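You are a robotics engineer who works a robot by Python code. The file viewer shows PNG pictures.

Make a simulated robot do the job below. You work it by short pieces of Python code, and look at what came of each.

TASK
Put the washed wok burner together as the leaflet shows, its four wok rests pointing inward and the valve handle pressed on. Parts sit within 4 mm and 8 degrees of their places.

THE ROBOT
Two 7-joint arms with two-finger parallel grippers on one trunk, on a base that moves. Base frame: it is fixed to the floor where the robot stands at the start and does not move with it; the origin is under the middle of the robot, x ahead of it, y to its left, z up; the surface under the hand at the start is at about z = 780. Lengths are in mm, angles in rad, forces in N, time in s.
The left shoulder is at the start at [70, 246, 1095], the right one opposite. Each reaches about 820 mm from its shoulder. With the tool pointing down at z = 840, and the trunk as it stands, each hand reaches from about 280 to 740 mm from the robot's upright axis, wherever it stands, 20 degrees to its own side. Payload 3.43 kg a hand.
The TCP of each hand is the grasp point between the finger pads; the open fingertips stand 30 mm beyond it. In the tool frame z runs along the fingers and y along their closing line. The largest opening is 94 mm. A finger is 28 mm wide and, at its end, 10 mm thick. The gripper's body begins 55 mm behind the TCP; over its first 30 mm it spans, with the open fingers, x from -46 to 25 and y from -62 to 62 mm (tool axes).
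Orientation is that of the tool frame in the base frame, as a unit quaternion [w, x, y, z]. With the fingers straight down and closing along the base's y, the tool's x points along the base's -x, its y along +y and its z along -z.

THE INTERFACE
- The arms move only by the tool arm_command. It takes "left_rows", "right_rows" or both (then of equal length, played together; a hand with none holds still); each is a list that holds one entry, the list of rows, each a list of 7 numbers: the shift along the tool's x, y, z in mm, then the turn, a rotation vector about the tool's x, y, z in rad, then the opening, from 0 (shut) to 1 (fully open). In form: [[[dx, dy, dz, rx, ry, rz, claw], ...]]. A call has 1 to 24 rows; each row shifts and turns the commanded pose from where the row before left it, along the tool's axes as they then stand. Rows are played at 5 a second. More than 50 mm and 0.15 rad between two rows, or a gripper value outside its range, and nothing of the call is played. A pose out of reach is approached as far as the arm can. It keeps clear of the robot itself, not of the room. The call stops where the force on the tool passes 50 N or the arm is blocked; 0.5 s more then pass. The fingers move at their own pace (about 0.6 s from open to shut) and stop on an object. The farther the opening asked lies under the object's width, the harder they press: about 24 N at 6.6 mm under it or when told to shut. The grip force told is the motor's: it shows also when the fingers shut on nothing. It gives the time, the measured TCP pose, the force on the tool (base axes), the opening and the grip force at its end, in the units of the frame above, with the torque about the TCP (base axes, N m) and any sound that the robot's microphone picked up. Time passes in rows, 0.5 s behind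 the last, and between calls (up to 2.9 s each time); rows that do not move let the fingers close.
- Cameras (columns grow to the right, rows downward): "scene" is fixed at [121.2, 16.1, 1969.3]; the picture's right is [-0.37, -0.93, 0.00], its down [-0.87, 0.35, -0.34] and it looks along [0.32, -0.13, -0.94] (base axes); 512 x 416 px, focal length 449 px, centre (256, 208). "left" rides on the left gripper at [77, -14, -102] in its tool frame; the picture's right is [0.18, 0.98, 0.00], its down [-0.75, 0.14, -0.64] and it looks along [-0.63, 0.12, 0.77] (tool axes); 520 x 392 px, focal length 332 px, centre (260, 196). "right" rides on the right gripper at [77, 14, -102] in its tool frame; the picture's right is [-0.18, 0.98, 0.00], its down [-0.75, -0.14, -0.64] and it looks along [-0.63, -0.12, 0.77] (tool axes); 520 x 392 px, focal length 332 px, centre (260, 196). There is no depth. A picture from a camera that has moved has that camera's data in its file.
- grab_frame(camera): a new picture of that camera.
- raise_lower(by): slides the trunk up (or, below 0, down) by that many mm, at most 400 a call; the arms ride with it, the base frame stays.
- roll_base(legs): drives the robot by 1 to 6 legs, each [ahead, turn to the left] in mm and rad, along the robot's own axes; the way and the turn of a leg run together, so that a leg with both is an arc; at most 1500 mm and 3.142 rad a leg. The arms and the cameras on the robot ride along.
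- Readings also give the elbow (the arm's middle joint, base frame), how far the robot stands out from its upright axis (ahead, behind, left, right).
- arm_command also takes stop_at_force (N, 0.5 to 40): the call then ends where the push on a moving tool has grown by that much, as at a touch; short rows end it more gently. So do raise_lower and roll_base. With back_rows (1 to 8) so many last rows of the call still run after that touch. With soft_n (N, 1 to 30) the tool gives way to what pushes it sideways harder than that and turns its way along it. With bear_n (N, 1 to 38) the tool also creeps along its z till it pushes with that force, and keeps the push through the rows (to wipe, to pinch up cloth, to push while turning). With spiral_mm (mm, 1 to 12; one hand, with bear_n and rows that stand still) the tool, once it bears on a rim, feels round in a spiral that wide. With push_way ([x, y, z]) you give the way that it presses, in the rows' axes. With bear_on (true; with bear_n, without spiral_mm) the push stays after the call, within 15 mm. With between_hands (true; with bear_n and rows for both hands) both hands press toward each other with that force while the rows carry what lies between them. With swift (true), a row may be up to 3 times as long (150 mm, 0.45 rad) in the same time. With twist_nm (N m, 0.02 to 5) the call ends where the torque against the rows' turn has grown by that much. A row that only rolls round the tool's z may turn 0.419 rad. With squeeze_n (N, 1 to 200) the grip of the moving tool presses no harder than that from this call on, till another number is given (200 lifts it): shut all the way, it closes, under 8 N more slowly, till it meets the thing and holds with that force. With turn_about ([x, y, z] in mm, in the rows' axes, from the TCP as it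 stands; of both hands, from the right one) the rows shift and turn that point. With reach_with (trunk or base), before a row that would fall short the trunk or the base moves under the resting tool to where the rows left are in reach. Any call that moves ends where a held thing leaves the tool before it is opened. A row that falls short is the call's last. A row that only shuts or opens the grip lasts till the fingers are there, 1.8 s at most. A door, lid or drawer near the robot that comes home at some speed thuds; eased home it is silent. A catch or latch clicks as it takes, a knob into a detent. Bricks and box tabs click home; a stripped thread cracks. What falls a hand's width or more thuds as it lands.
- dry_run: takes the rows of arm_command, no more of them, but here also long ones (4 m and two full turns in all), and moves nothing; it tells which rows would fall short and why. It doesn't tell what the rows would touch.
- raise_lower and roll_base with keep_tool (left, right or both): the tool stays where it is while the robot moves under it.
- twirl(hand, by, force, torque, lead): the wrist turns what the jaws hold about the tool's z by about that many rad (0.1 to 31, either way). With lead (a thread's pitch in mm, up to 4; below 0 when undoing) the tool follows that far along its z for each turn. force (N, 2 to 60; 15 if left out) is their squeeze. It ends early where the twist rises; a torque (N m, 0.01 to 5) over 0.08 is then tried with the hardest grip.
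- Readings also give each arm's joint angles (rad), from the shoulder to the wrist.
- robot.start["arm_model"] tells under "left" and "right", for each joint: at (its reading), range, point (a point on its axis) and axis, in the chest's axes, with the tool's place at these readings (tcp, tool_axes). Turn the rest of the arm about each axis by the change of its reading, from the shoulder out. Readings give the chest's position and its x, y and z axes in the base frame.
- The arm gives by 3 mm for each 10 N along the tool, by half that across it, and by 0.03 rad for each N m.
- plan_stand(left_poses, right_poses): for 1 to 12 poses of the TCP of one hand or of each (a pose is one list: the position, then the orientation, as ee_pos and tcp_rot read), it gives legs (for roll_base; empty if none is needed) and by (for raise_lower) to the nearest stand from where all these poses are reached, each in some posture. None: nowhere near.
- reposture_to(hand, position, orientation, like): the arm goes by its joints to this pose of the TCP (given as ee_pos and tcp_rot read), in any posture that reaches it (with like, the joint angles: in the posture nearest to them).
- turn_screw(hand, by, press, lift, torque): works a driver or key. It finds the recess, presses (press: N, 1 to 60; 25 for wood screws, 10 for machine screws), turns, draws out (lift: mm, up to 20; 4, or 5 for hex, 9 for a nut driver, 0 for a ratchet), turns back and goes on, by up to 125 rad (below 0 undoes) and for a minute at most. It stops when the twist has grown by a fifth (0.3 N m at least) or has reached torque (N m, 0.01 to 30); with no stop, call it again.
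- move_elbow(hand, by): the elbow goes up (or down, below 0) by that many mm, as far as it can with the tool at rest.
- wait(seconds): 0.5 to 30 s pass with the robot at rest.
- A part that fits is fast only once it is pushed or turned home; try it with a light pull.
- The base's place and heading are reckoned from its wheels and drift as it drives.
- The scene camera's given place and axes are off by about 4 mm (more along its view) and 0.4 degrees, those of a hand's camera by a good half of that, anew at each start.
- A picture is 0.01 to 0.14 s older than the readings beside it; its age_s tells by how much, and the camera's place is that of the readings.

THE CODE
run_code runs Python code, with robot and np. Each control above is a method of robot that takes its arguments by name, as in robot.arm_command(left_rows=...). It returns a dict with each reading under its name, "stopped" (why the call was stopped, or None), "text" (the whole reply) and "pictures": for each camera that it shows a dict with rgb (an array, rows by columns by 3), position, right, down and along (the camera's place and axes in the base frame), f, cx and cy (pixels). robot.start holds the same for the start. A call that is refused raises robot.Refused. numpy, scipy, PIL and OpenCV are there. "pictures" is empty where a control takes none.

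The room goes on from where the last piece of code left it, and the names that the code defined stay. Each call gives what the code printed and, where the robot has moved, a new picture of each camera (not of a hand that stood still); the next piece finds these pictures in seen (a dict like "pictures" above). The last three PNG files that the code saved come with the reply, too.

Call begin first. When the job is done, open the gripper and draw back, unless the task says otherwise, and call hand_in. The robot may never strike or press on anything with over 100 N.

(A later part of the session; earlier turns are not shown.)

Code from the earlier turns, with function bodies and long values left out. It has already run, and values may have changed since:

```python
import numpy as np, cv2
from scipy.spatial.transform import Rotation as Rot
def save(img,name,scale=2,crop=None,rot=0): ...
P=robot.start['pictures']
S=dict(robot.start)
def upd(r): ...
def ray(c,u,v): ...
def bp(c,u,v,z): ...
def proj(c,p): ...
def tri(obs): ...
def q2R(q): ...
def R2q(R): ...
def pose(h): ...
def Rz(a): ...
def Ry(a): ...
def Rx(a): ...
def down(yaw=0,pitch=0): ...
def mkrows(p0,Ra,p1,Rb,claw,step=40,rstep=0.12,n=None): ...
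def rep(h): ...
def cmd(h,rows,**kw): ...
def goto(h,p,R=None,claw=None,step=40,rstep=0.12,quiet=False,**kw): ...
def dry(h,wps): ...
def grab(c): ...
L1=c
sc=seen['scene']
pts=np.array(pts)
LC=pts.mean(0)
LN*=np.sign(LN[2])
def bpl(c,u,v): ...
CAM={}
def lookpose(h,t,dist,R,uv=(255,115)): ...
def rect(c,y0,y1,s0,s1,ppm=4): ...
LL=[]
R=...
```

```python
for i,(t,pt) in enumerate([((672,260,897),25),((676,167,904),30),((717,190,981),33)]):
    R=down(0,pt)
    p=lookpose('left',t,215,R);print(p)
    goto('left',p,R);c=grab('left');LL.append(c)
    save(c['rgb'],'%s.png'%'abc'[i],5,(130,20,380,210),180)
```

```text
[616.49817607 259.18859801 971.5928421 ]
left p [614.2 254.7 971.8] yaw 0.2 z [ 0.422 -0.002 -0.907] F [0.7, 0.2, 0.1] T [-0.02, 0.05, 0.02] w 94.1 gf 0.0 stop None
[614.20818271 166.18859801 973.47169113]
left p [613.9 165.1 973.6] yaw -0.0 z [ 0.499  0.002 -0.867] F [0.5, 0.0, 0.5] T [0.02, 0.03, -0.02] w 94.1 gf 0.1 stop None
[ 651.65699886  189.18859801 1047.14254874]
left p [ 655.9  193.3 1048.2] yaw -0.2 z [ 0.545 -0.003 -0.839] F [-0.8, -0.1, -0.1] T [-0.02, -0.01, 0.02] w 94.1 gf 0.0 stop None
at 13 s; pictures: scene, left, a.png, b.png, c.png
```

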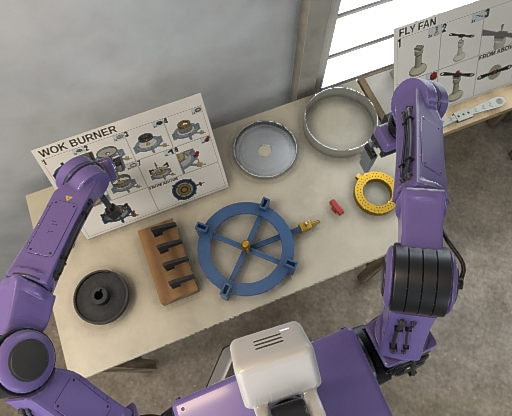

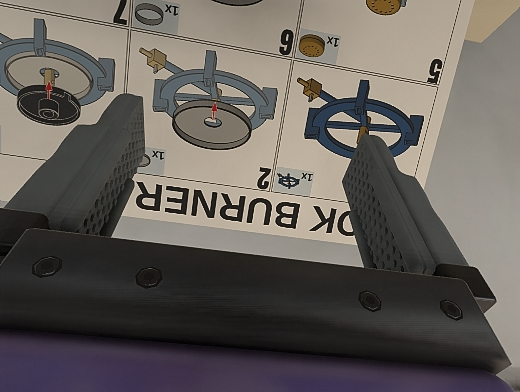

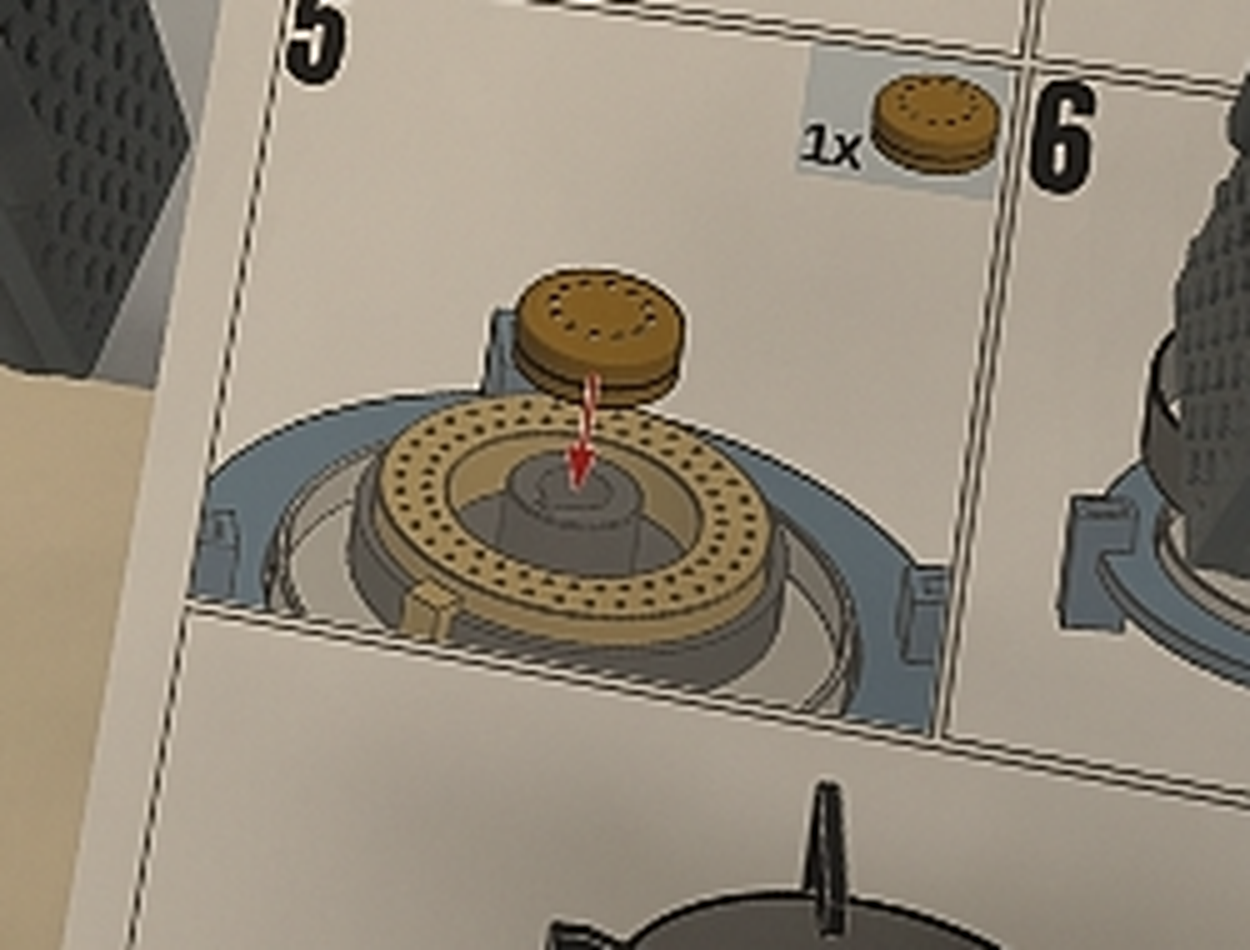

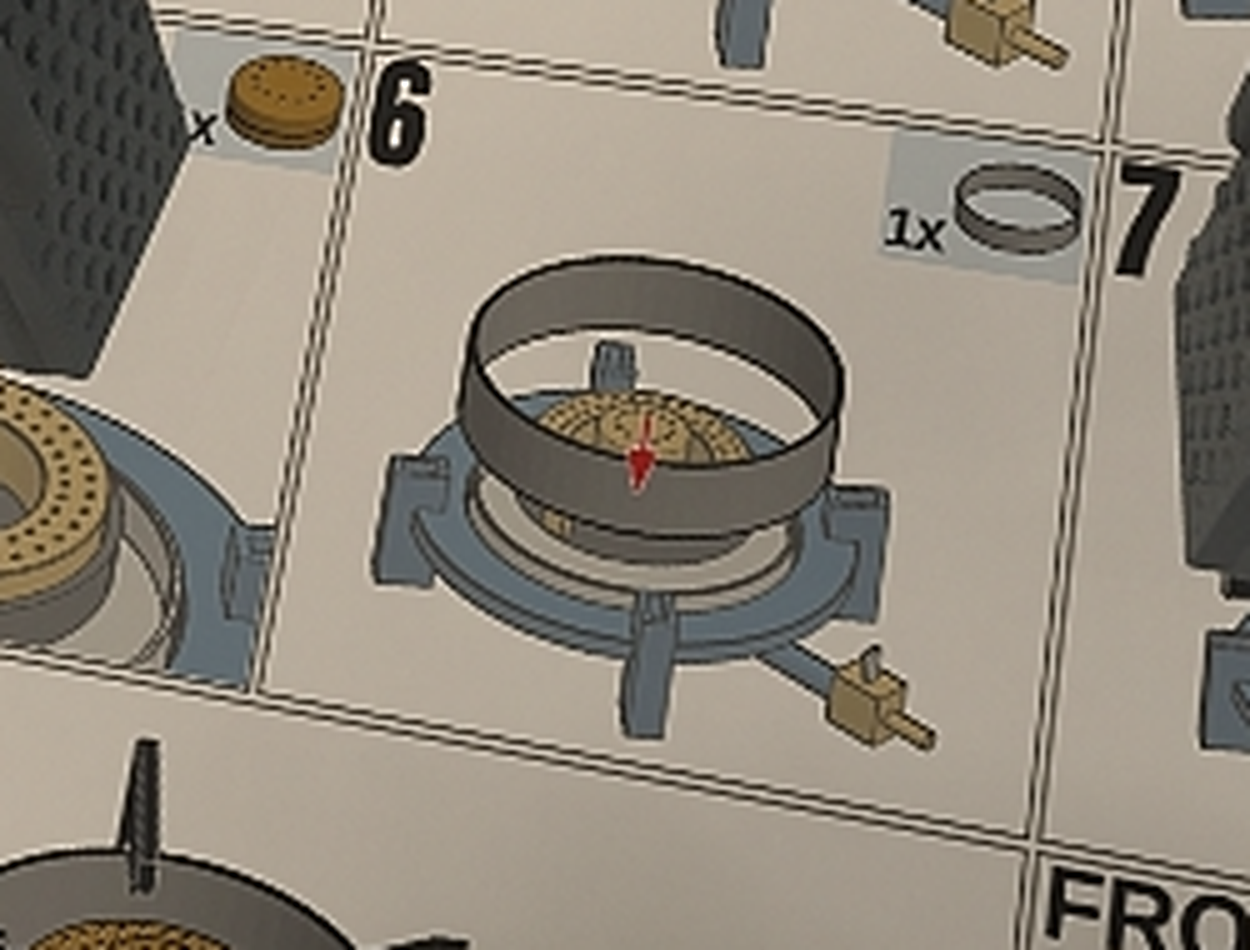

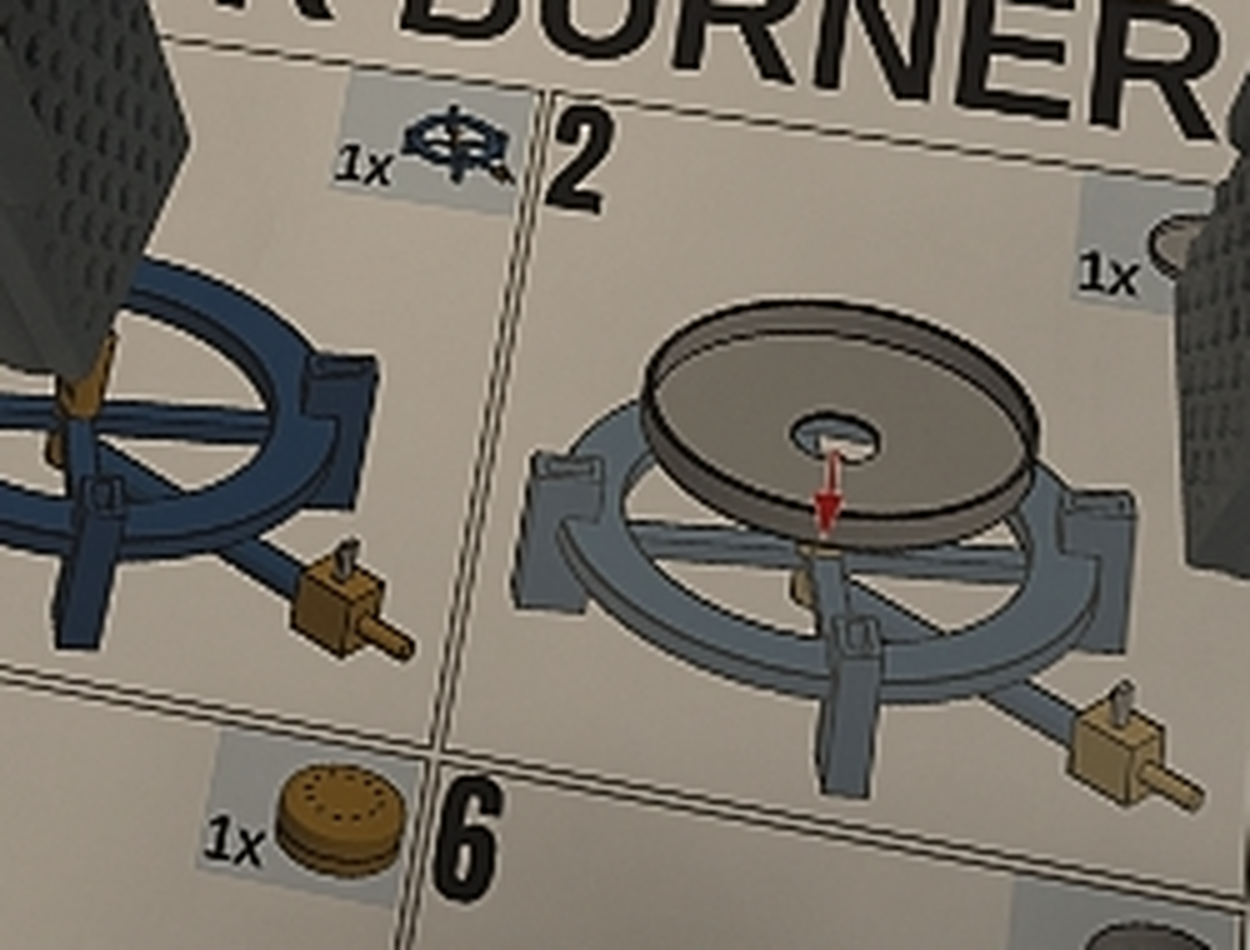

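```python
V={}
def snap(h,name):
    r=robot.grab_frame(camera=h);c=dict(r['pictures'][h]);upd({k:v for k,v in r.items() if k!='stopped'})
    if h!='scene':
        c['tp'],c['tR']=pose(h)
    c['h']=h;V[name]=c;return c
goto('left',[540,120,1060],down(0,10))
FC=np.array([420,-75,830.])
R=down(0,-10);p=lookpose('left',FC,330,R,(255,110));print(p)
dry('left',[(p,R)])
goto('left',p,R);c=snap('left','f0');save(c['rgb'],'a.png',3,(60,0,460,260),180)
print(c['position'],c['tp'],c['tR'].T@(c['position']-c['tp']),c['tR'].T@c['along'])
```

```text
left p [ 541.6  122.1 1059.7] yaw -0.2 z [ 0.183 -0.    -0.983] F [0.8, -0.6, -0.4] T [-0.02, 0.01, 0.01] w 94.1 gf 0.0 stop None
[ 390.03965946  -82.61128786 1034.51129072]
every row is in reach
left p [ 390.   -85.5 1037.2] yaw 0.3 z [-0.183 -0.003 -0.983] F [0.2, -0.1, 0.2] T [0.01, 0.02, 0.04] w 94.1 gf 0.1 stop None
[ 333.5  -99.1 1150.9] [ 390.   -85.5 1037.2] [  76.44934602  -13.4155064  -101.39241432] [-0.6305819   0.11860186  0.76689635]
at 16 s; pictures: scene, left, a.png
```

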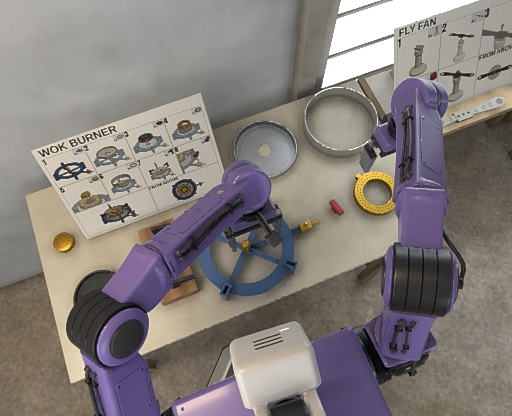

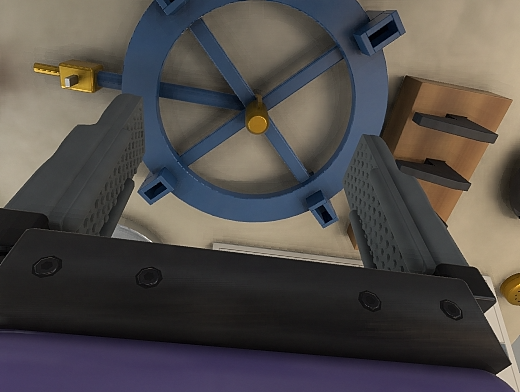

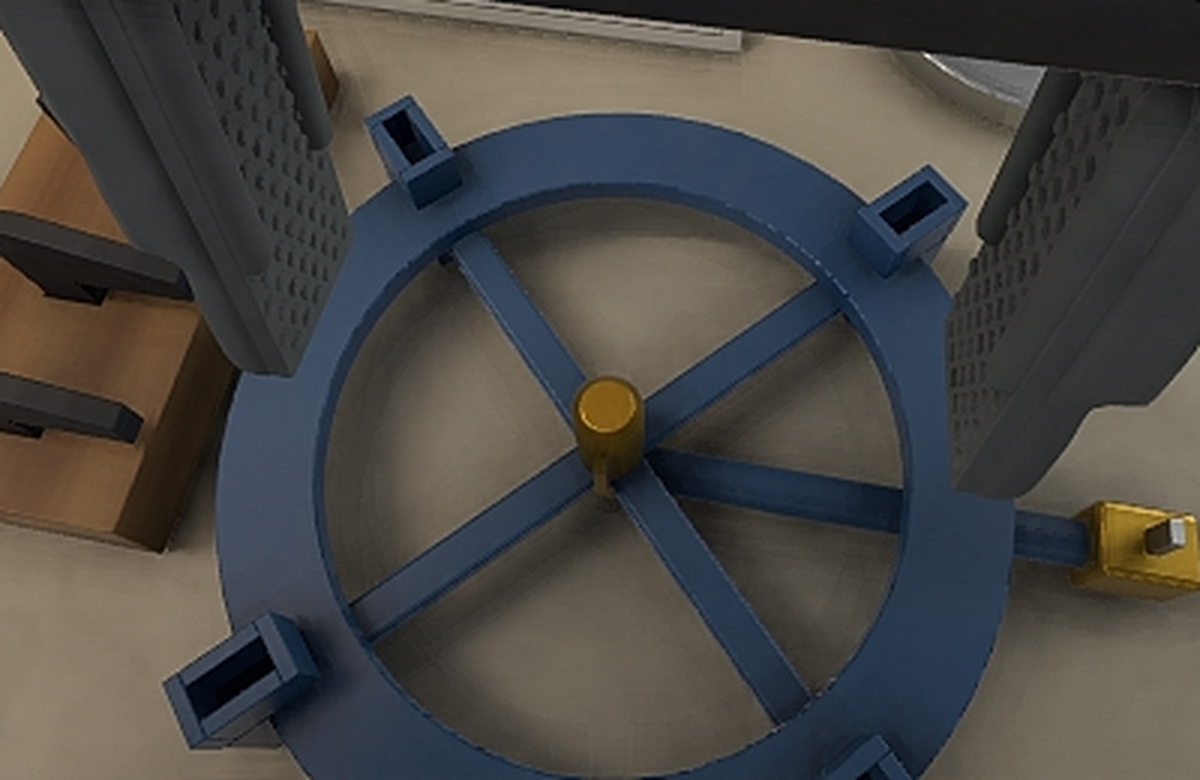

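```python
for i,(yaw,pt,d) in enumerate([(-60,0,330),(0,20,330),(50,-10,360)]):
    R=down(yaw,pt);p=lookpose('left',FC,d,R,(255,115));print(p)
    r=dry('left',[(p,R)])
    if 'every row' not in r['text']: continue
    goto('left',p,R);c=snap('left','f%d'%(i+1));save(c['rgb'],'abc'[i]+'.png',3,(60,0,460,260),180)
    print(c['tR'].T@(c['position']-c['tp']),c['tR'].T@c['along'],S['left_joint angles'])
```

```text
[ 378.18487265  -19.29279729 1024.16442857]
every row is in reach
left p [ 377.3  -18.6 1023.3] yaw -60.3 z [ 0.005  0.004 -1.   ] F [-0.4, -0.3, 0.1] T [0.0, 0.02, -0.01] w 94.1 gf 0.0 stop None
[  78.52088981  -14.80983505 -102.59312184] [-0.62998456  0.11726896  0.76773409] [2.403, 0.239, 1.152, 1.861, -0.38, -1.491, 0.695]
[288.61077861 -83.35936119 988.80370339]
every row is in reach
left p [289.4 -81.4 991.2] yaw 0.4 z [ 0.341 -0.005 -0.94 ] F [0.2, 0.7, -0.5] T [-0.02, -0.04, 0.01] w 94.1 gf 0.0 stop None
[  77.99849626  -13.5523394  -101.34993181] [-0.63286247  0.12103336  0.76478072] [2.786, -0.093, 1.211, 2.079, -0.562, -1.045, 2.025]
[ 400.49366339 -114.31487542 1061.99271324]
every row is in reach
left p [ 400.4 -116.7 1061.1] yaw 50.0 z [-0.118 -0.128 -0.985] F [-1.0, 0.3, -0.7] T [0.0, -0.01, 0.01] w 94.1 gf 0.0 stop None
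[  75.32103449  -13.78755813 -100.34607618] [-0.63238123  0.11740643  0.76577587] [2.475, -0.091, 1.035, 1.428, 0.059, -1.482, 2.354]
at 23 s; pictures: scene, left, a.png, b.png, c.png
```

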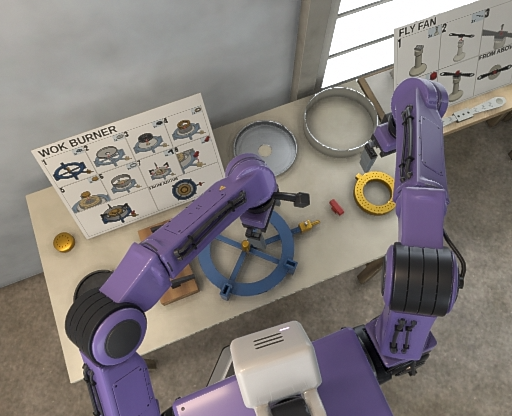

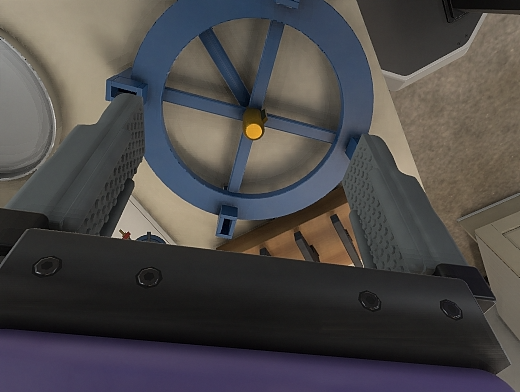

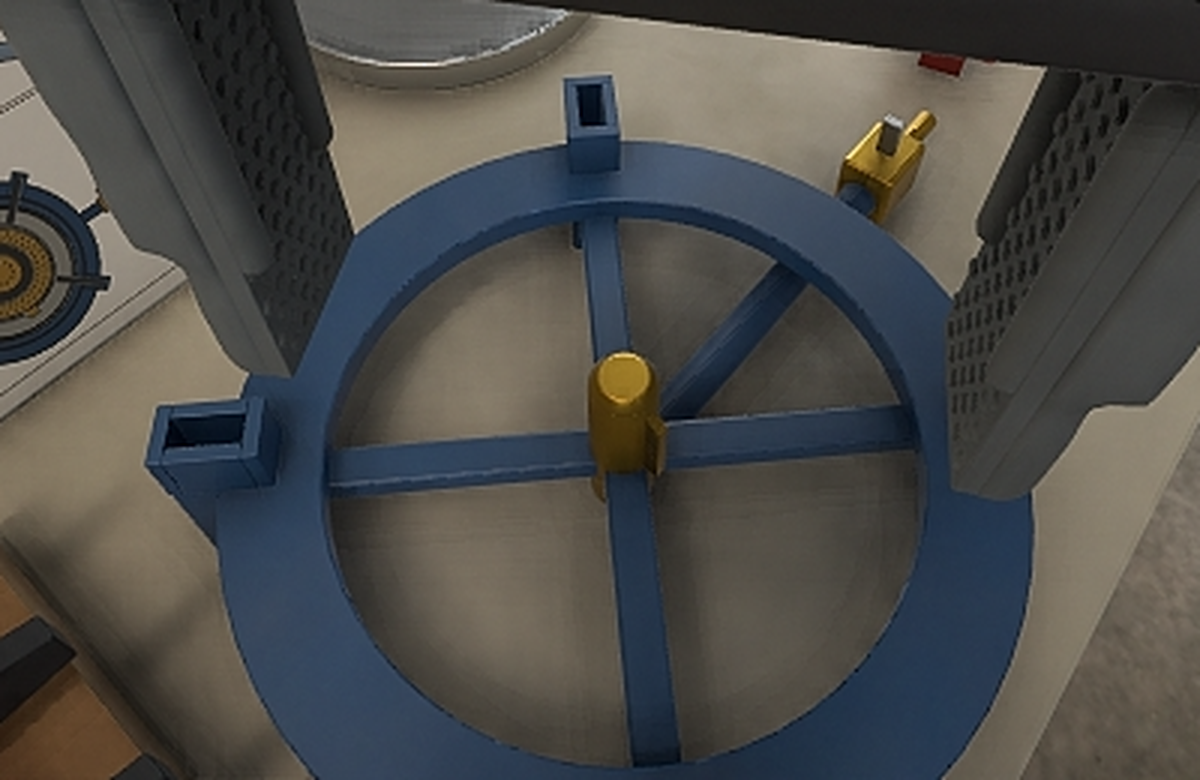

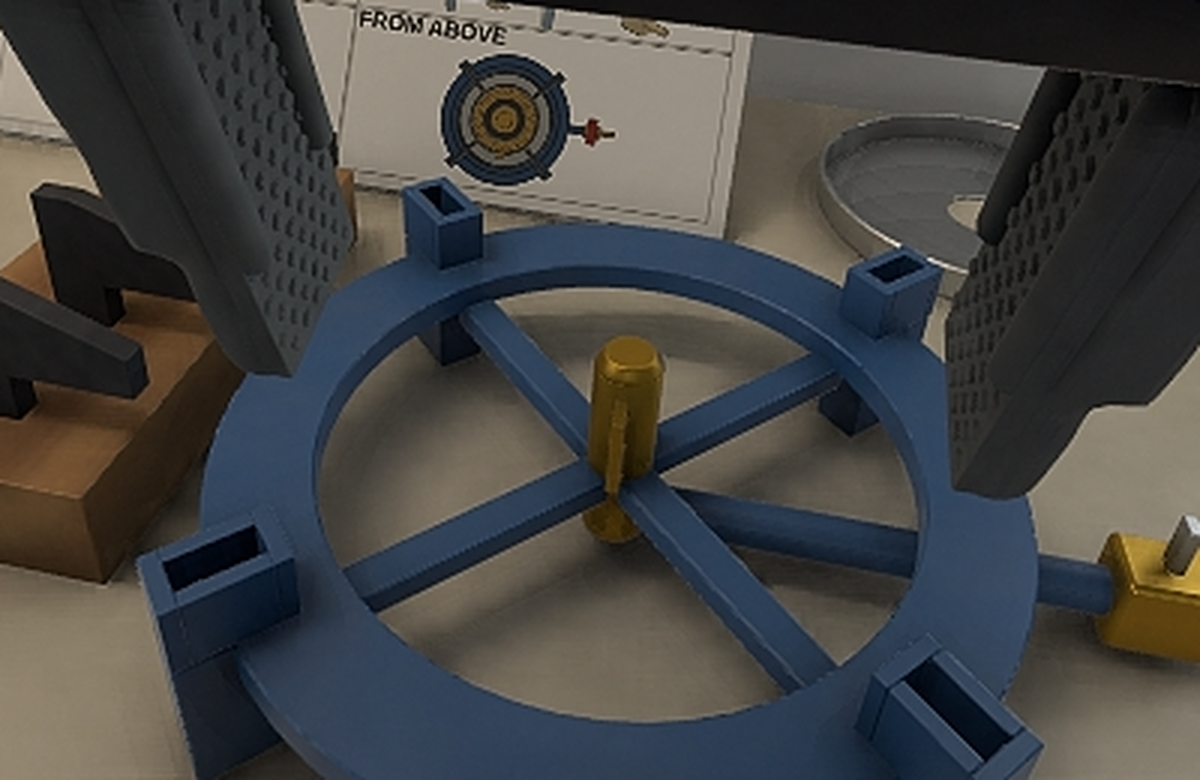

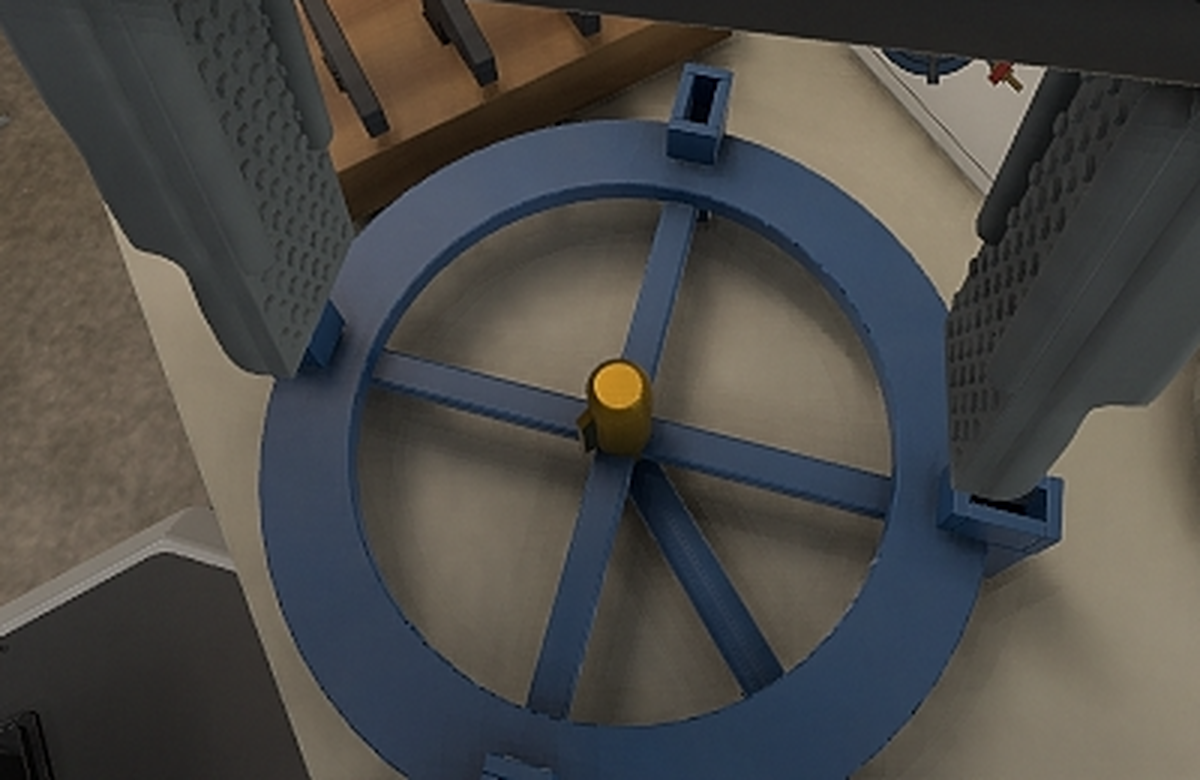

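```python
from scipy.optimize import least_squares
def c3(X,Y): return (460-X/3,260-Y/3)
F={'sp':dict(f0=(608,408),f1=(622,372),f2=(630,350),f3=(618,385)),
'AOL':dict(f0=(365,121),f1=(145,464),f2=(404,187),f3=(686,63)),
'AOR':dict(f0=(411,95),f1=(156,406),f2=(441,177),f3=(733,67)),
'AIR':dict(f0=(452,152),f1=(264,398),f2=(482,211),f3=(720,129)),
'AIL':dict(f0=(403,181),f1=(258,456),f2=(441,223),f3=(668,122)),
'BOL':dict(f0=(927,165),f1=(564,77),f2=(907,249),f3=(1062,478)),
'BOR':dict(f0=(967,203),f1=(612,75),f2=(942,267),f3=(1060,538)),
'BIR':dict(f0=(897,250),f1=(619,134),f2=(886,288)),
'BIL':dict(f0=(858,210),f1=(568,137),f2=(849,268)),
'DOL':dict(f0=(192,747),f2=(158,612)),'DOR':dict(f0=(163,683),f2=(137,556)),'DIR':dict(f0=(273,613),f2=(272,503)),'DIL':dict(f0=(302,672),f2=(295,553)),
'stem':dict(f0=(1177,529),f1=(893,120))}
FP={}
for n,o in F.items():
    p,e=tri([(V[k],*c3(*xy)) for k,xy in o.items()]);FP[n]=p;print(n,p.round(1),np.array(e).ravel())
```

```text
sp [420.  -74.3 865.4] [ 1.2  0.7  2.4  1.9 -0.1 -0.3  2.  -2.8]
AOL [513.4  32.7 851.7] [ 0.6  0.3  2.2  2.9  0.3 -0.7  1.3 -1.8]
AOR [527.6  20.5 851.2] [ 1.5  0.5  2.9  2.2 -0.7 -0.3  1.5 -2.8]
AIR [505.5  -2.4 852. ] [ 0.5  0.2  4.   3.1  0.2 -0.2  2.3 -3.5]
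AIL [490.4  10.4 853.2] [-0.2  0.   3.6  3.4  1.  -0.2  2.  -2.9]
BOL [ 526.5 -167.3  852.5] [-0.1 -0.5  2.1  1.4  1.2  0.6  1.2 -3.7]
BOR [ 512.5 -179.7  854.5] [ 0.5 -0.4  2.4  2.2  0.4 -0.3  2.1 -3.1]
BIR [ 488.  -156.9  856.4] [ 1.  -2.1  1.1  2.7  0.4 -1. ]
BIL [ 502.6 -144.7  853.5] [ 0.3 -1.9  1.   2.   0.5 -0.5]
DOL [313.6  18.4 852.3] [ 1.1 -0.1 -1.2 -0.2]
DOR [326.6  32.  852.4] [ 0.9 -0.1 -0.8 -0.2]
DIR [349.    7.8 853.3] [ 0.7 -0.  -0.7 -0.2]
DIL [336.2  -4.7 852.6] [ 1.   0.  -1.  -0.2]
stem [ 419.9 -248.2  834. ] [-0.1 -2.7  1.5  1.1]
at 23 s; pictures: none, as the robot has not moved
```

```python
import time
def camR(c): 
    M=np.stack([c['right'],c['down'],c['along']],1);U,_,Vt=np.linalg.svd(M);return U@Vt
def mk(c,pos,M):
    d=dict(c);d.update(position=pos,right=M[:,0],down=M[:,1],along=M[:,2]);return d
def adj(c,x):
    M=camR(c);return mk(c,c['position']+M@x[:3],M@Rot.from_rotvec(x[3:6]/1000).as_matrix())
NOM={'left':dict(position=np.array([77,-14,-102.]),right=np.array([.1818,.9834,0]),down=np.array([-.7535,.1397,-.6424]),along=np.array([-.6318,.1175,.7664])),
     'right':dict(position=np.array([77,14,-102.]),right=np.array([-.1837,.983,0]),down=np.array([-.7524,-.1404,-.6436]),along=np.array([-.6326,-.1185,.7653]))}
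def fromtcp(c):
    n=NOM[c['h']];return mk(c,c['tp']+c['tR']@n['position'],c['tR']@camR(n))
names=list(F)
for src in (lambda c:c,fromtcp):
    def res(x):
        out=list(x[:3]/3*0.4)+list(x[3:6]/5*0.4)
        for i,n in enumerate(names):
            for k,xy in F[n].items(): out+=list(proj(adj(src(V[k]),x[:6]),x[6+3*i:9+3*i])-c3(*xy))
        return np.array(out)
    s=least_squares(res,np.r_[np.zeros(6),np.concatenate([FP[n] for n in names])])
    print(s.x[:6].round(2),np.sqrt(np.mean(s.fun[6:]**2)),s.x[6:9])
```

```text
[ 1.24  0.25 -3.22  1.86  8.94  3.25] 0.46877158604983493 [418.8818981  -71.05062379 864.59216508]
[-1.16  0.91  0.13  5.63 10.89 11.  ] 0.4385554629075559 [419.23440323 -73.29459072 865.39946303]
at 23 s; pictures: none, as the robot has not moved
```

```python
def rel(c): return (c['tR'].T@(c['position']-c['tp'])).round(1)
k=4
for (yaw,pt,d,uv) in [(0,0,430,(255,115)),(-45,-15,250,(255,115)),(-90,0,330,(255,115)),(-135,-10,380,(255,115)),(-180,-10,330,(255,115)),(-180,-10,260,(255,140)),(-135,0,280,(255,140)),(-90,-15,420,(255,100)),(-20,0,260,(255,150))]:
    R=down(yaw,pt);p=lookpose('left',FC,d,R,uv)
    r=dry('left',[(p,R)])
    if 'every row' not in r['text']: continue
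    goto('left',p,R);c=snap('left','f%d'%k);c['q']=S['left_joint angles'];k+=1
    print(rel(c),S['left_joint angles'])
def montage(names,fn,cols=3,scale=1,crop=None):
    ims=[V[n]['rgb'] if isinstance(n,str) else n for n in names]
    if crop: ims=[i[crop[1]:crop[3],crop[0]:crop[2]] for i in ims]
    while len(ims)%cols: ims.append(np.zeros_like(ims[0]))
    save(np.vstack([np.hstack(ims[i:i+cols]) for i in range(0,len(ims),cols)]),fn,scale)
montage(['f%d'%i for i in range(4,k)],'a.png',3,1,(0,0,520,270))
```

```text
every row is in reach
left p [ 308.9  -88.8 1111.2] yaw -0.1 z [ 0.008 -0.    -1.   ] F [0.4, -0.2, 0.1] T [-0.03, -0.01, -0.01] w 94.1 gf 0.1 stop None
[  76.5  -14.  -102.4] [2.594, 0.059, 1.311, 1.691, -0.063, -1.656, 1.878]
every row is in reach
left p [413.5 -77.4 958.8] yaw -45.0 z [-0.187  0.185 -0.965] F [-0.2, -0.6, -0.2] T [-0.01, 0.0, -0.01] w 94.1 gf 0.1 stop None
[  74.7  -13.  -100.3] [2.026, -0.087, 1.206, 1.349, -0.293, -1.881, 1.077]
every row is in reach
left p [ 410.2   -7.3 1023.8] yaw -90.0 z [ 0.006  0.    -1.   ] F [0.3, -0.2, 0.3] T [-0.04, -0.01, 0.01] w 94.1 gf 0.1 stop None
[  77.1  -13.2 -102.1] [1.981, 0.354, 1.499, 1.782, -0.576, -1.899, 0.452]
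every row is in reach
left p [ 447.8  -32.4 1082.9] yaw -134.9 z [ 0.117  0.124 -0.985] F [0.2, 0.1, -0.8] T [-0.01, 0.01, 0.02] w 94.1 gf 0.0 stop None
[  78.3  -14.5 -100.5] [1.962, 0.159, 1.644, 1.501, -0.494, -2.299, -0.157]
every row is in reach
left p [ 455.6  -63.9 1031.6] yaw 179.7 z [ 0.175 -0.003 -0.985] F [-0.3, -0.3, -0.1] T [0.02, 0.01, 0.0] w 94.1 gf 0.1 stop None
[  76.   -13.8 -100.6] [1.611, 0.103, 1.881, 1.559, -0.826, -2.368, -0.846]
every row is in reach
left p [450.6 -69.2 959.7] yaw -179.8 z [ 0.173  0.    -0.985] F [0.3, 0.2, 0.3] T [0.02, -0.02, 0.03] w 94.1 gf 0.0 stop None
[  76.2  -14.9 -101.7] [1.417, 0.11, 1.855, 1.634, -1.049, -2.302, -0.86]
every row is in reach
left p [459.8 -26.6 970.9] yaw -134.8 z [ 0.003 -0.001 -1.   ] F [-0.3, -0.2, 0.3] T [0.02, -0.01, -0.01] w 94.1 gf 0.1 stop None
[  77.9  -14.6 -100.8] [1.559, 0.246, 1.752, 1.597, -0.822, -2.173, -0.243]
every row is in reach
left p [ 408.   -55.5 1125.6] yaw -90.3 z [ 0.001  0.258 -0.966] F [0.8, -0.2, -0.3] T [0.01, -0.03, 0.0] w 94.1 gf 0.1 stop None
[  76.2  -14.6 -100.8] [2.272, -0.024, 1.41, 1.307, -0.049, -2.354, 0.578]
every row is in reach
left p [362.6 -62.2 948.2] yaw -19.9 z [-0.002  0.    -1.   ] F [0.0, -0.3, 0.2] T [0.02, -0.02, 0.02] w 94.1 gf 0.1 stop None
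[  77.4  -13.2 -101.9] [2.241, 0.086, 1.15, 1.84, -0.578, -1.333, 1.494]
at 41 s; pictures: scene, left, a.png
```

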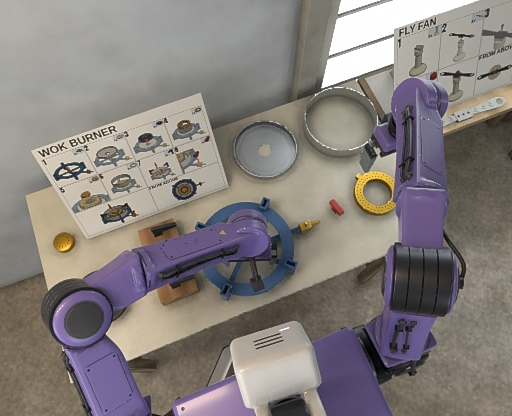

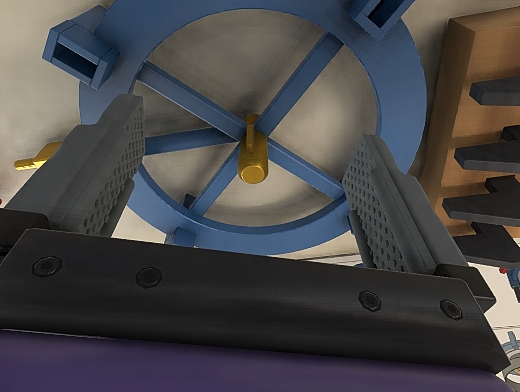

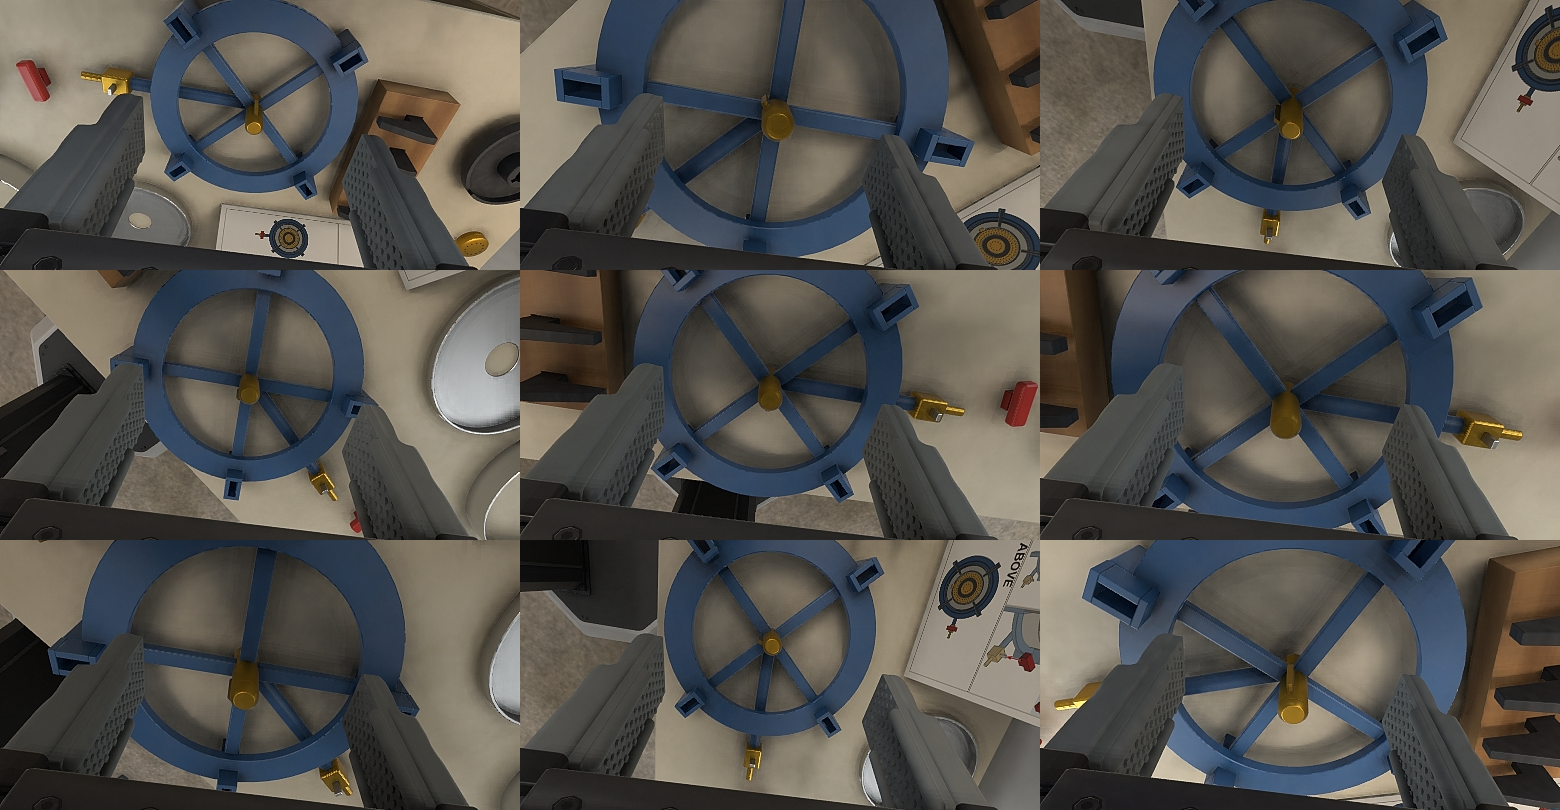

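```python
from scipy.ndimage import map_coordinates, gaussian_filter
GM={}
m=np.zeros((392,520),np.uint8)
cv2.fillPoly(m,[np.array([(0,200),(72,122),(96,120),(115,91),(145,92),(149,155),(120,232),(358,262),(339,182),(358,132),(385,132),(402,170),(422,174),(470,262),(520,290),(520,392),(0,392)])],1);GM['left']=m
m=np.zeros((392,520),np.uint8)
cv2.fillPoly(m,[np.array([(0,275),(45,245),(88,168),(103,164),(122,128),(148,128),(171,180),(148,254),(390,222),(361,145),(364,86),(395,86),(413,113),(440,113),(520,198),(520,392),(0,392)])],1);GM['right']=m
def circ(c,r,z,n=72,a0=0,a1=360):
    a=np.radians(np.linspace(a0,a1,n,endpoint=False))
    return np.stack([c[0]+r*np.cos(a),c[1]+r*np.sin(a),np.full(n,z)],1),np.stack([-np.sin(a),np.cos(a),0*a],1)
def seg(a,b,n=5,m=0.15):
    a=np.array(a,float);b=np.array(b,float);t=np.linspace(m,1-m,n)[:,None]
    return a+(b-a)*t,np.tile((b-a)/np.linalg.norm(b-a),(n,1))
def cat(L): return np.vstack([l[0] for l in L]),np.vstack([l[1] for l in L])
def xf(e,R,t): return e[0]@R.T+t,e[1]@R.T
def findedges(c,Pp,T,rad,vis=None,thr=4,mask=True,sig=0.7):
    if 'sm' not in c: c['sm']=np.stack([gaussian_filter(np.sqrt(c['rgb'][...,i].astype(float))*16,sig) for i in range(3)])
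    uv=proj(c,Pp);t=proj(c,Pp+T*0.5)-uv;t/=np.linalg.norm(t,axis=1,keepdims=True)+1e-9;n=np.stack([-t[:,1],t[:,0]],1)
    H,W=c['rgb'].shape[:2]
    ok=(uv[:,0]>4)&(uv[:,0]<W-4)&(uv[:,1]>4)&(uv[:,1]<H-4)
    if vis is not None: ok&=vis
    M=c.get('mask',GM.get(c['h']) if mask else None)
    if M is not None: ok&=M[np.clip(uv[:,1].astype(int),0,H-1),np.clip(uv[:,0].astype(int),0,W-1)]==0
    s=np.arange(-rad-0.5,rad+0.51,0.25)
    G=0
    for dt in (-1,0,1):
        q=uv[:,None,:]+s[None,:,None]*n[:,None,:]+dt*t[:,None,:]-0.5
        G=G+np.stack([map_coordinates(c['sm'][i],[q[...,1],q[...,0]],order=1,mode='nearest') for i in range(3)],-1)/3
    g=np.linalg.norm(G[:,4:]-G[:,:-4],axis=-1);ss=s[2:-2]
    j=(g*np.exp(-0.5*(ss/(rad*1.2))**2)).argmax(1);ok&=(j>0)&(j<len(ss)-1)&(g[np.arange(len(j)),j]>thr)
    jj=np.clip(j[:,None]+np.arange(-2,3),0,len(ss)-1);w=np.take_along_axis(g,jj,1);w=w-w.min(1,keepdims=True)+1e-6
    off=(w*ss[jj]).sum(1)/w.sum(1)
    idx=np.where(ok)[0]
    return idx,(uv+off[:,None]*n)[idx],n[idx]
def overlay(c,Pp,scale=3,crop=None,col=(255,0,0),rot=0,im=None):
    if crop is None: crop=(0,0,c['rgb'].shape[1],c['rgb'].shape[0])
    if im is None:
        a=c['rgb'][crop[1]:crop[3],crop[0]:crop[2]]
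        im=cv2.resize(np.ascontiguousarray(a),None,fx=scale,fy=scale,interpolation=cv2.INTER_CUBIC)
    if Pp is not None and len(Pp):
        for u,v in proj(c,Pp):
            if abs(u)<3000 and abs(v)<3000: cv2.circle(im,(int(((u-crop[0])*scale-.5)*16),int(((v-crop[1])*scale-.5)*16)),20,col,-1,cv2.LINE_AA,4)
    return im
FK=['cx','cy','yaw','ri','ro','zr','zb','s0','s1','sw','zs','l0','l1','lw','pw','zp']
fx=np.array([419.5,-73.5,45,89,120,834,824,110,141.6,9.3,853,114.5,137.5,5,6,818.])
def frame_edges(x):
    cx,cy,yaw,ri,ro,zr,zb,s0,s1,sw,zs,l0,l1,lw,pw,zp=x
    L=[circ((0,0),ri,zr),circ((0,0),ro,zr),circ((0,0),ri,zb),circ((0,0),ro,zb)]
    for k in range(4):
        E=[]
        for a,b,w in ((s0,s1,sw),(l0,l1,lw)):
            E+=[seg((a,w,zs),(b,w,zs)),seg((a,-w,zs),(b,-w,zs)),seg((a,w,zs),(a,-w,zs),3,.3),seg((b,w,zs),(b,-w,zs),3,.3)]
        for sg in (1,-1): E+=[seg((s1,sg*sw,zs),(s1,sg*sw,790),4),seg((s0,sg*sw,zs),(s0,sg*sw,zr),2,.3),seg((20,sg*pw,zp),(85,sg*pw,zp),5)]
        L.append(xf(cat(E),Rz(90*k),0))
    return xf(cat(L),Rz(yaw),np.array([cx,cy,0]))
def frame_in(x,Q):
    cx,cy,yaw,ri,ro,zr,zb,s0,s1,sw,zs,l0,l1,lw,pw,zp=x
    q=(Q-[cx,cy,0])@Rz(yaw);r=np.hypot(q[...,0],q[...,1]);z=q[...,2]
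    a=np.maximum(abs(q[...,0]),abs(q[...,1]));t=np.minimum(abs(q[...,0]),abs(q[...,1]));e=.15
    return ((r>ri+e)&(r<ro-e)&(z<zr-e)&(z>zb+e))|((a>s0+e)&(a<s1-e)&(t<sw-e)&(z<zs-e))|((r<12)&(z<867))
def visible(c,Pp,inside,L=120):
    d=c['position']-Pp;d/=np.linalg.norm(d,axis=1,keepdims=True)
    return ~inside(Pp[:,None,:]+d[:,None,:]*np.arange(1,L,1.)[None,:,None]).any(1)
def pnp(c,Pp,T,vis,rads=(6,4,2.5,2),x=None):
    x=np.zeros(6) if x is None else x
    for rad in rads:
        cc=adj(c,x);idx,uv,n=findedges(cc,Pp,T,rad,vis);c['sm']=cc['sm']
        s=least_squares(lambda y:np.r_[((proj(adj(c,y),Pp[idx])-uv)*n).sum(1),y[:3]*.1,y[3:]*.03],x,loss='soft_l1',f_scale=0.5);x=s.x
    return x,len(idx),np.median(abs(s.fun))
fv=['f%d'%i for i in range(13)]
Pp,T=frame_edges(fx);X={}
for k in fv:
    c=V[k];vis=visible(c,Pp,lambda Q:frame_in(fx,Q));X[k],n,e=pnp(c,Pp,T,vis,x=np.array([0,0,-1,3,9,5.]));print(k,X[k].round(1),n,round(e,2))
ims=[]
for k in ('f0','f2','f8','f12'):
    c=adj(V[k],X[k]);ims.append(overlay(c,Pp[visible(c,Pp,lambda Q:frame_in(fx,Q))],2,(40,0,460,260)))
montage(ims,'a.png',2)
```

```text
f0 [ 4.6  5.3  5.7 25.6 -7.3  1.8] 232 0.6
f1 [ 1.9  6.9  4.7 20.6  2.1  9.9] 207 0.53
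f2 [0.6 2.1 0.2 8.1 0.2 4. ] 269 0.56
f3 [  4.9 -20.8  16.1 -41.3  -6.7   1.7] 243 0.62
f4 [ 3.4 -4.5 16.5  2.7 -4.4 -3.5] 308 0.56
f5 [-2.1  5.9  6.  30.9 14.1  9.2] 160 0.44
f6 [ 12.    8.6   2.4  27.8 -26.5 -10. ] 251 0.63
f7 [  7.6 -21.   16.6 -47.1  -8.7  -0.1] 231 0.38
f8 [ 6.3  5.6  6.9 25.1 -2.8  4.6] 245 0.63
f9 [ 13.7   6.    1.9  28.5 -30.6  -7. ] 151 0.63
f10 [  6.1  -9.4   7.5 -27.1  -7.5   3.8] 144 0.33
f11 [-3.2 20.9 11.1 56.4 16.5 13.4] 271 0.71
f12 [ 1.2  3.7  0.3 18.2  1.4  1.1] 161 0.38
at 41 s; pictures: a.png
```

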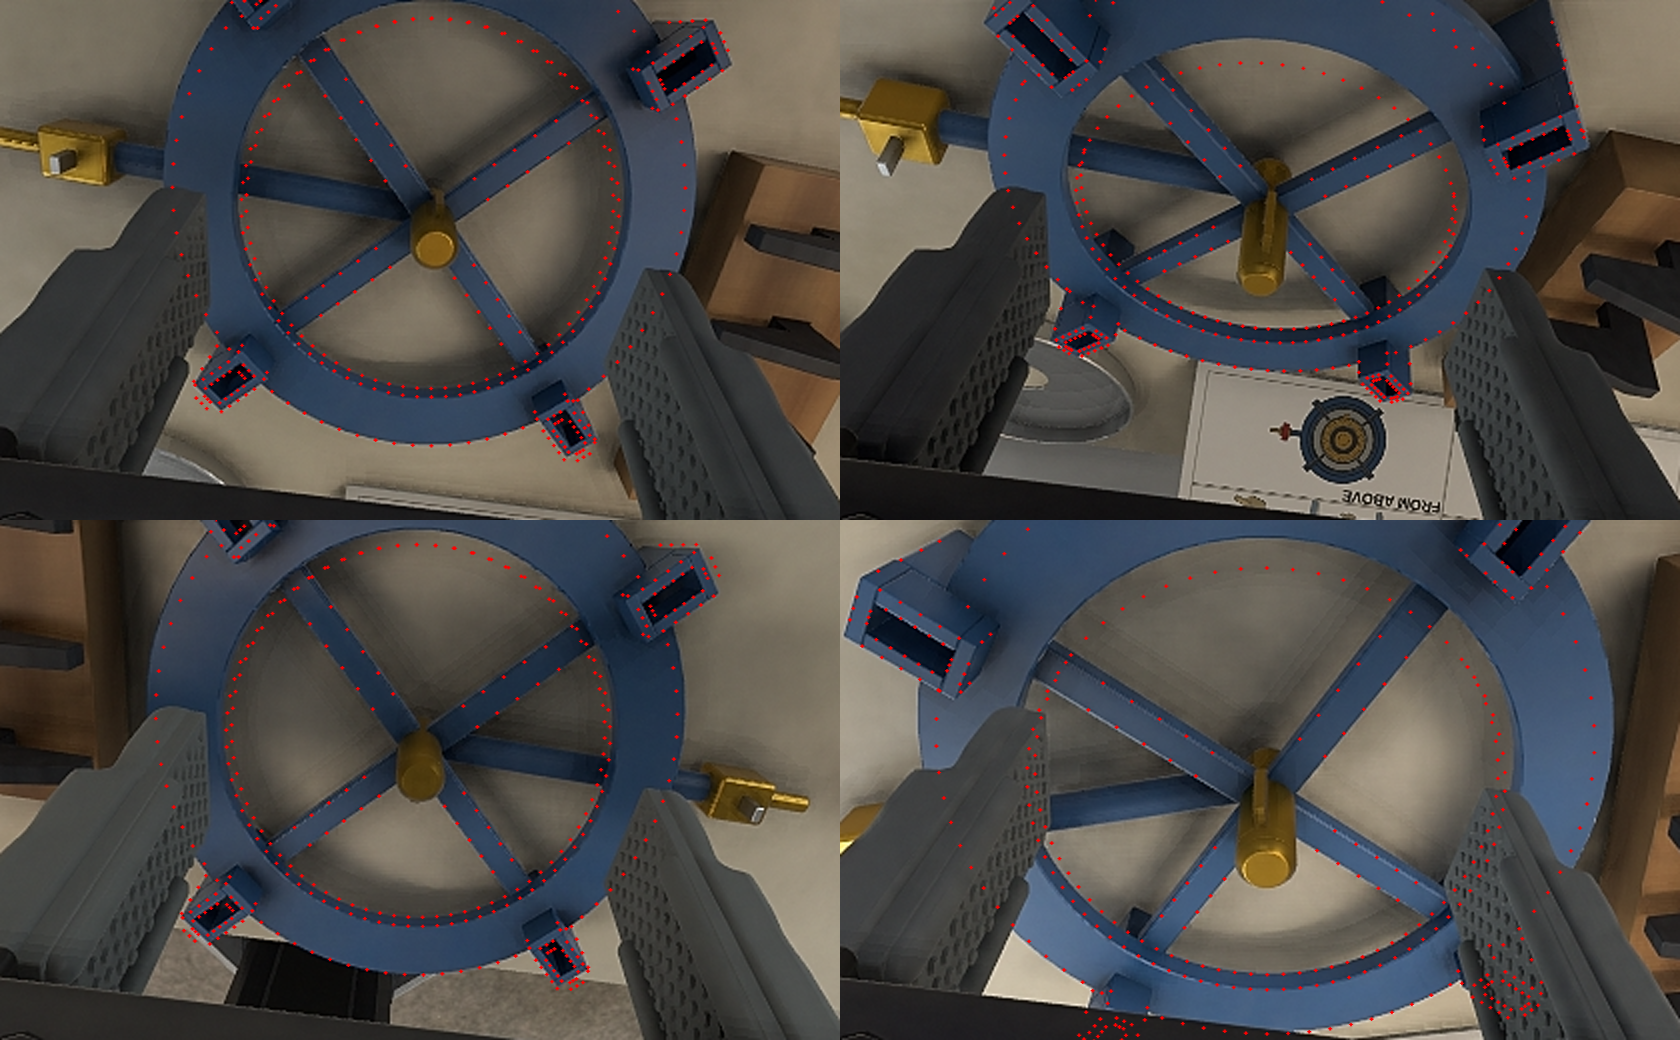

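```python
def bundle(views,fx,mx,X,rads,src=lambda c:c,sp=1.0,sr=2.5,edges=frame_edges,inside=frame_in,free=None):
    nf=len(fx);nv=len(views)
    for rad in rads:
        Pp,T=edges(fx);obs=[]
        for k in views:
            c=adj(src(V[k]),mx+X[k]);vis=visible(c,Pp,lambda Q:inside(fx,Q));obs.append(findedges(c,Pp,T,rad,vis));V[k]['sm']=c['sm']
        base=[src(V[k]) for k in views]
        def res(y):
            Pp,_=edges(y[:nf]);m=y[nf:nf+6];out=[]
            for i,k in enumerate(views):
                d=y[nf+6+6*i:nf+12+6*i];idx,uv,n=obs[i]
                e=((proj(adj(base[i],m+d),Pp[idx])-uv)*n).sum(1)
                out.append(np.sign(e)*np.sqrt(np.log1p((e/(0.2*rad))**2))*0.2*rad/0.8);out.append(np.r_[d[:3]/sp,d[3:]/sr])
            out.append(np.r_[m[:3]/3,m[3:]/6]);out.append((y[:nf]-fx)*(0.05 if free is None else free))
            return np.concatenate(out)
        s=least_squares(res,np.r_[fx,mx,np.concatenate([X[k] for k in views])],max_nfev=12)
        fx=s.x[:nf];mx=s.x[nf:nf+6]
        for i,k in enumerate(views): X[k]=s.x[nf+6+6*i:nf+12+6*i]
        print(rad,round(s.cost,1),np.median(abs(s.fun)).round(2),mx.round(2))
    return fx,mx,X
fx=np.array([419.5,-73.5,45,93,124,837,829,110,141.6,9.3,853,114.5,137.5,5,6,820.])
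X={k:np.zeros(6) for k in fv}
t0=time.time()
fx,mx,X=bundle(fv,fx,np.array([0,0,-1,3,9,5.]),X,(7,5,4,3,2,2))
print(time.time()-t0,dict(zip(FK,fx.round(1))))
for k in fv: print(k,X[k].round(1))
Pp,T=frame_edges(fx)
ims=[]
for k in ('f0','f2','f8','f12'):
    c=adj(V[k],mx+X[k]);ims.append(overlay(c,Pp[visible(c,Pp,lambda Q:frame_in(fx,Q))],2,(40,0,460,260)))
montage(ims,'a.png',2)
```

```text
7 3292.2 0.49 [ 3.28 -1.09  0.71  0.36  0.65  1.  ]
5 1596.5 0.3 [ 3.37 -1.61  1.3   0.53  0.88  0.34]
4 894.3 0.26 [ 3.42 -1.69  1.15  0.23  0.57  0.84]
3 518.2 0.22 [ 3.4  -1.72  0.97 -0.03  0.59  0.96]
2 283.6 0.19 [ 3.45 -1.76  0.87 -0.17  0.39  1.28]
2 282.1 0.19 [ 3.46 -1.75  0.84 -0.17  0.34  1.33]
32.775359869003296 {'cx': np.float64(419.6), 'cy': np.float64(-71.4), 'yaw': np.float64(45.1), 'ri': np.float64(95.8), 'ro': np.float64(127.6), 'zr': np.float64(827.4), 'zb': np.float64(827.4), 's0': np.float64(109.6), 's1': np.float64(141.9), 'sw': np.float64(9.7), 'zs': np.float64(849.9), 'l0': np.float64(114.5), 'l1': np.float64(137.3), 'lw': np.float64(4.9), 'pw': np.float64(7.0), 'zp': np.float64(816.3)}
f0 [-0.1  0.2  0.4 -0.8 -0.8  0.4]
f1 [ 0.2  0.1  0.7 -1.5  1.1  0.1]
f2 [-0.6 -0.   0.7  1.1  0.3  0.8]
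f3 [ 0.3  0.  -0.3 -0.1 -0.2 -1.3]
f4 [-0.  -0.7 -0.3  0.9 -0.1 -2.9]
f5 [ 0.3  0.3 -1.   0.5  0.3  0. ]
f6 [-0.2 -0.4 -0.5  1.5 -0.8  0.6]
f7 [-0.1  0.4  0.7 -0.9  0.  -0.4]
f8 [ 0.   0.  -0.8  0.4  0.5  1.7]
f9 [-0.   0.1  0.5  0.2 -0.1 -0.2]
f10 [-0.2 -0.3  0.5 -0.7 -0.4  1.5]
f11 [ 0.5  0.2 -0.6 -0.1  1.   1.3]
f12 [ 0.3 -0.2  0.2 -0.5 -0.9 -1.4]
at 41 s; pictures: a.png
```

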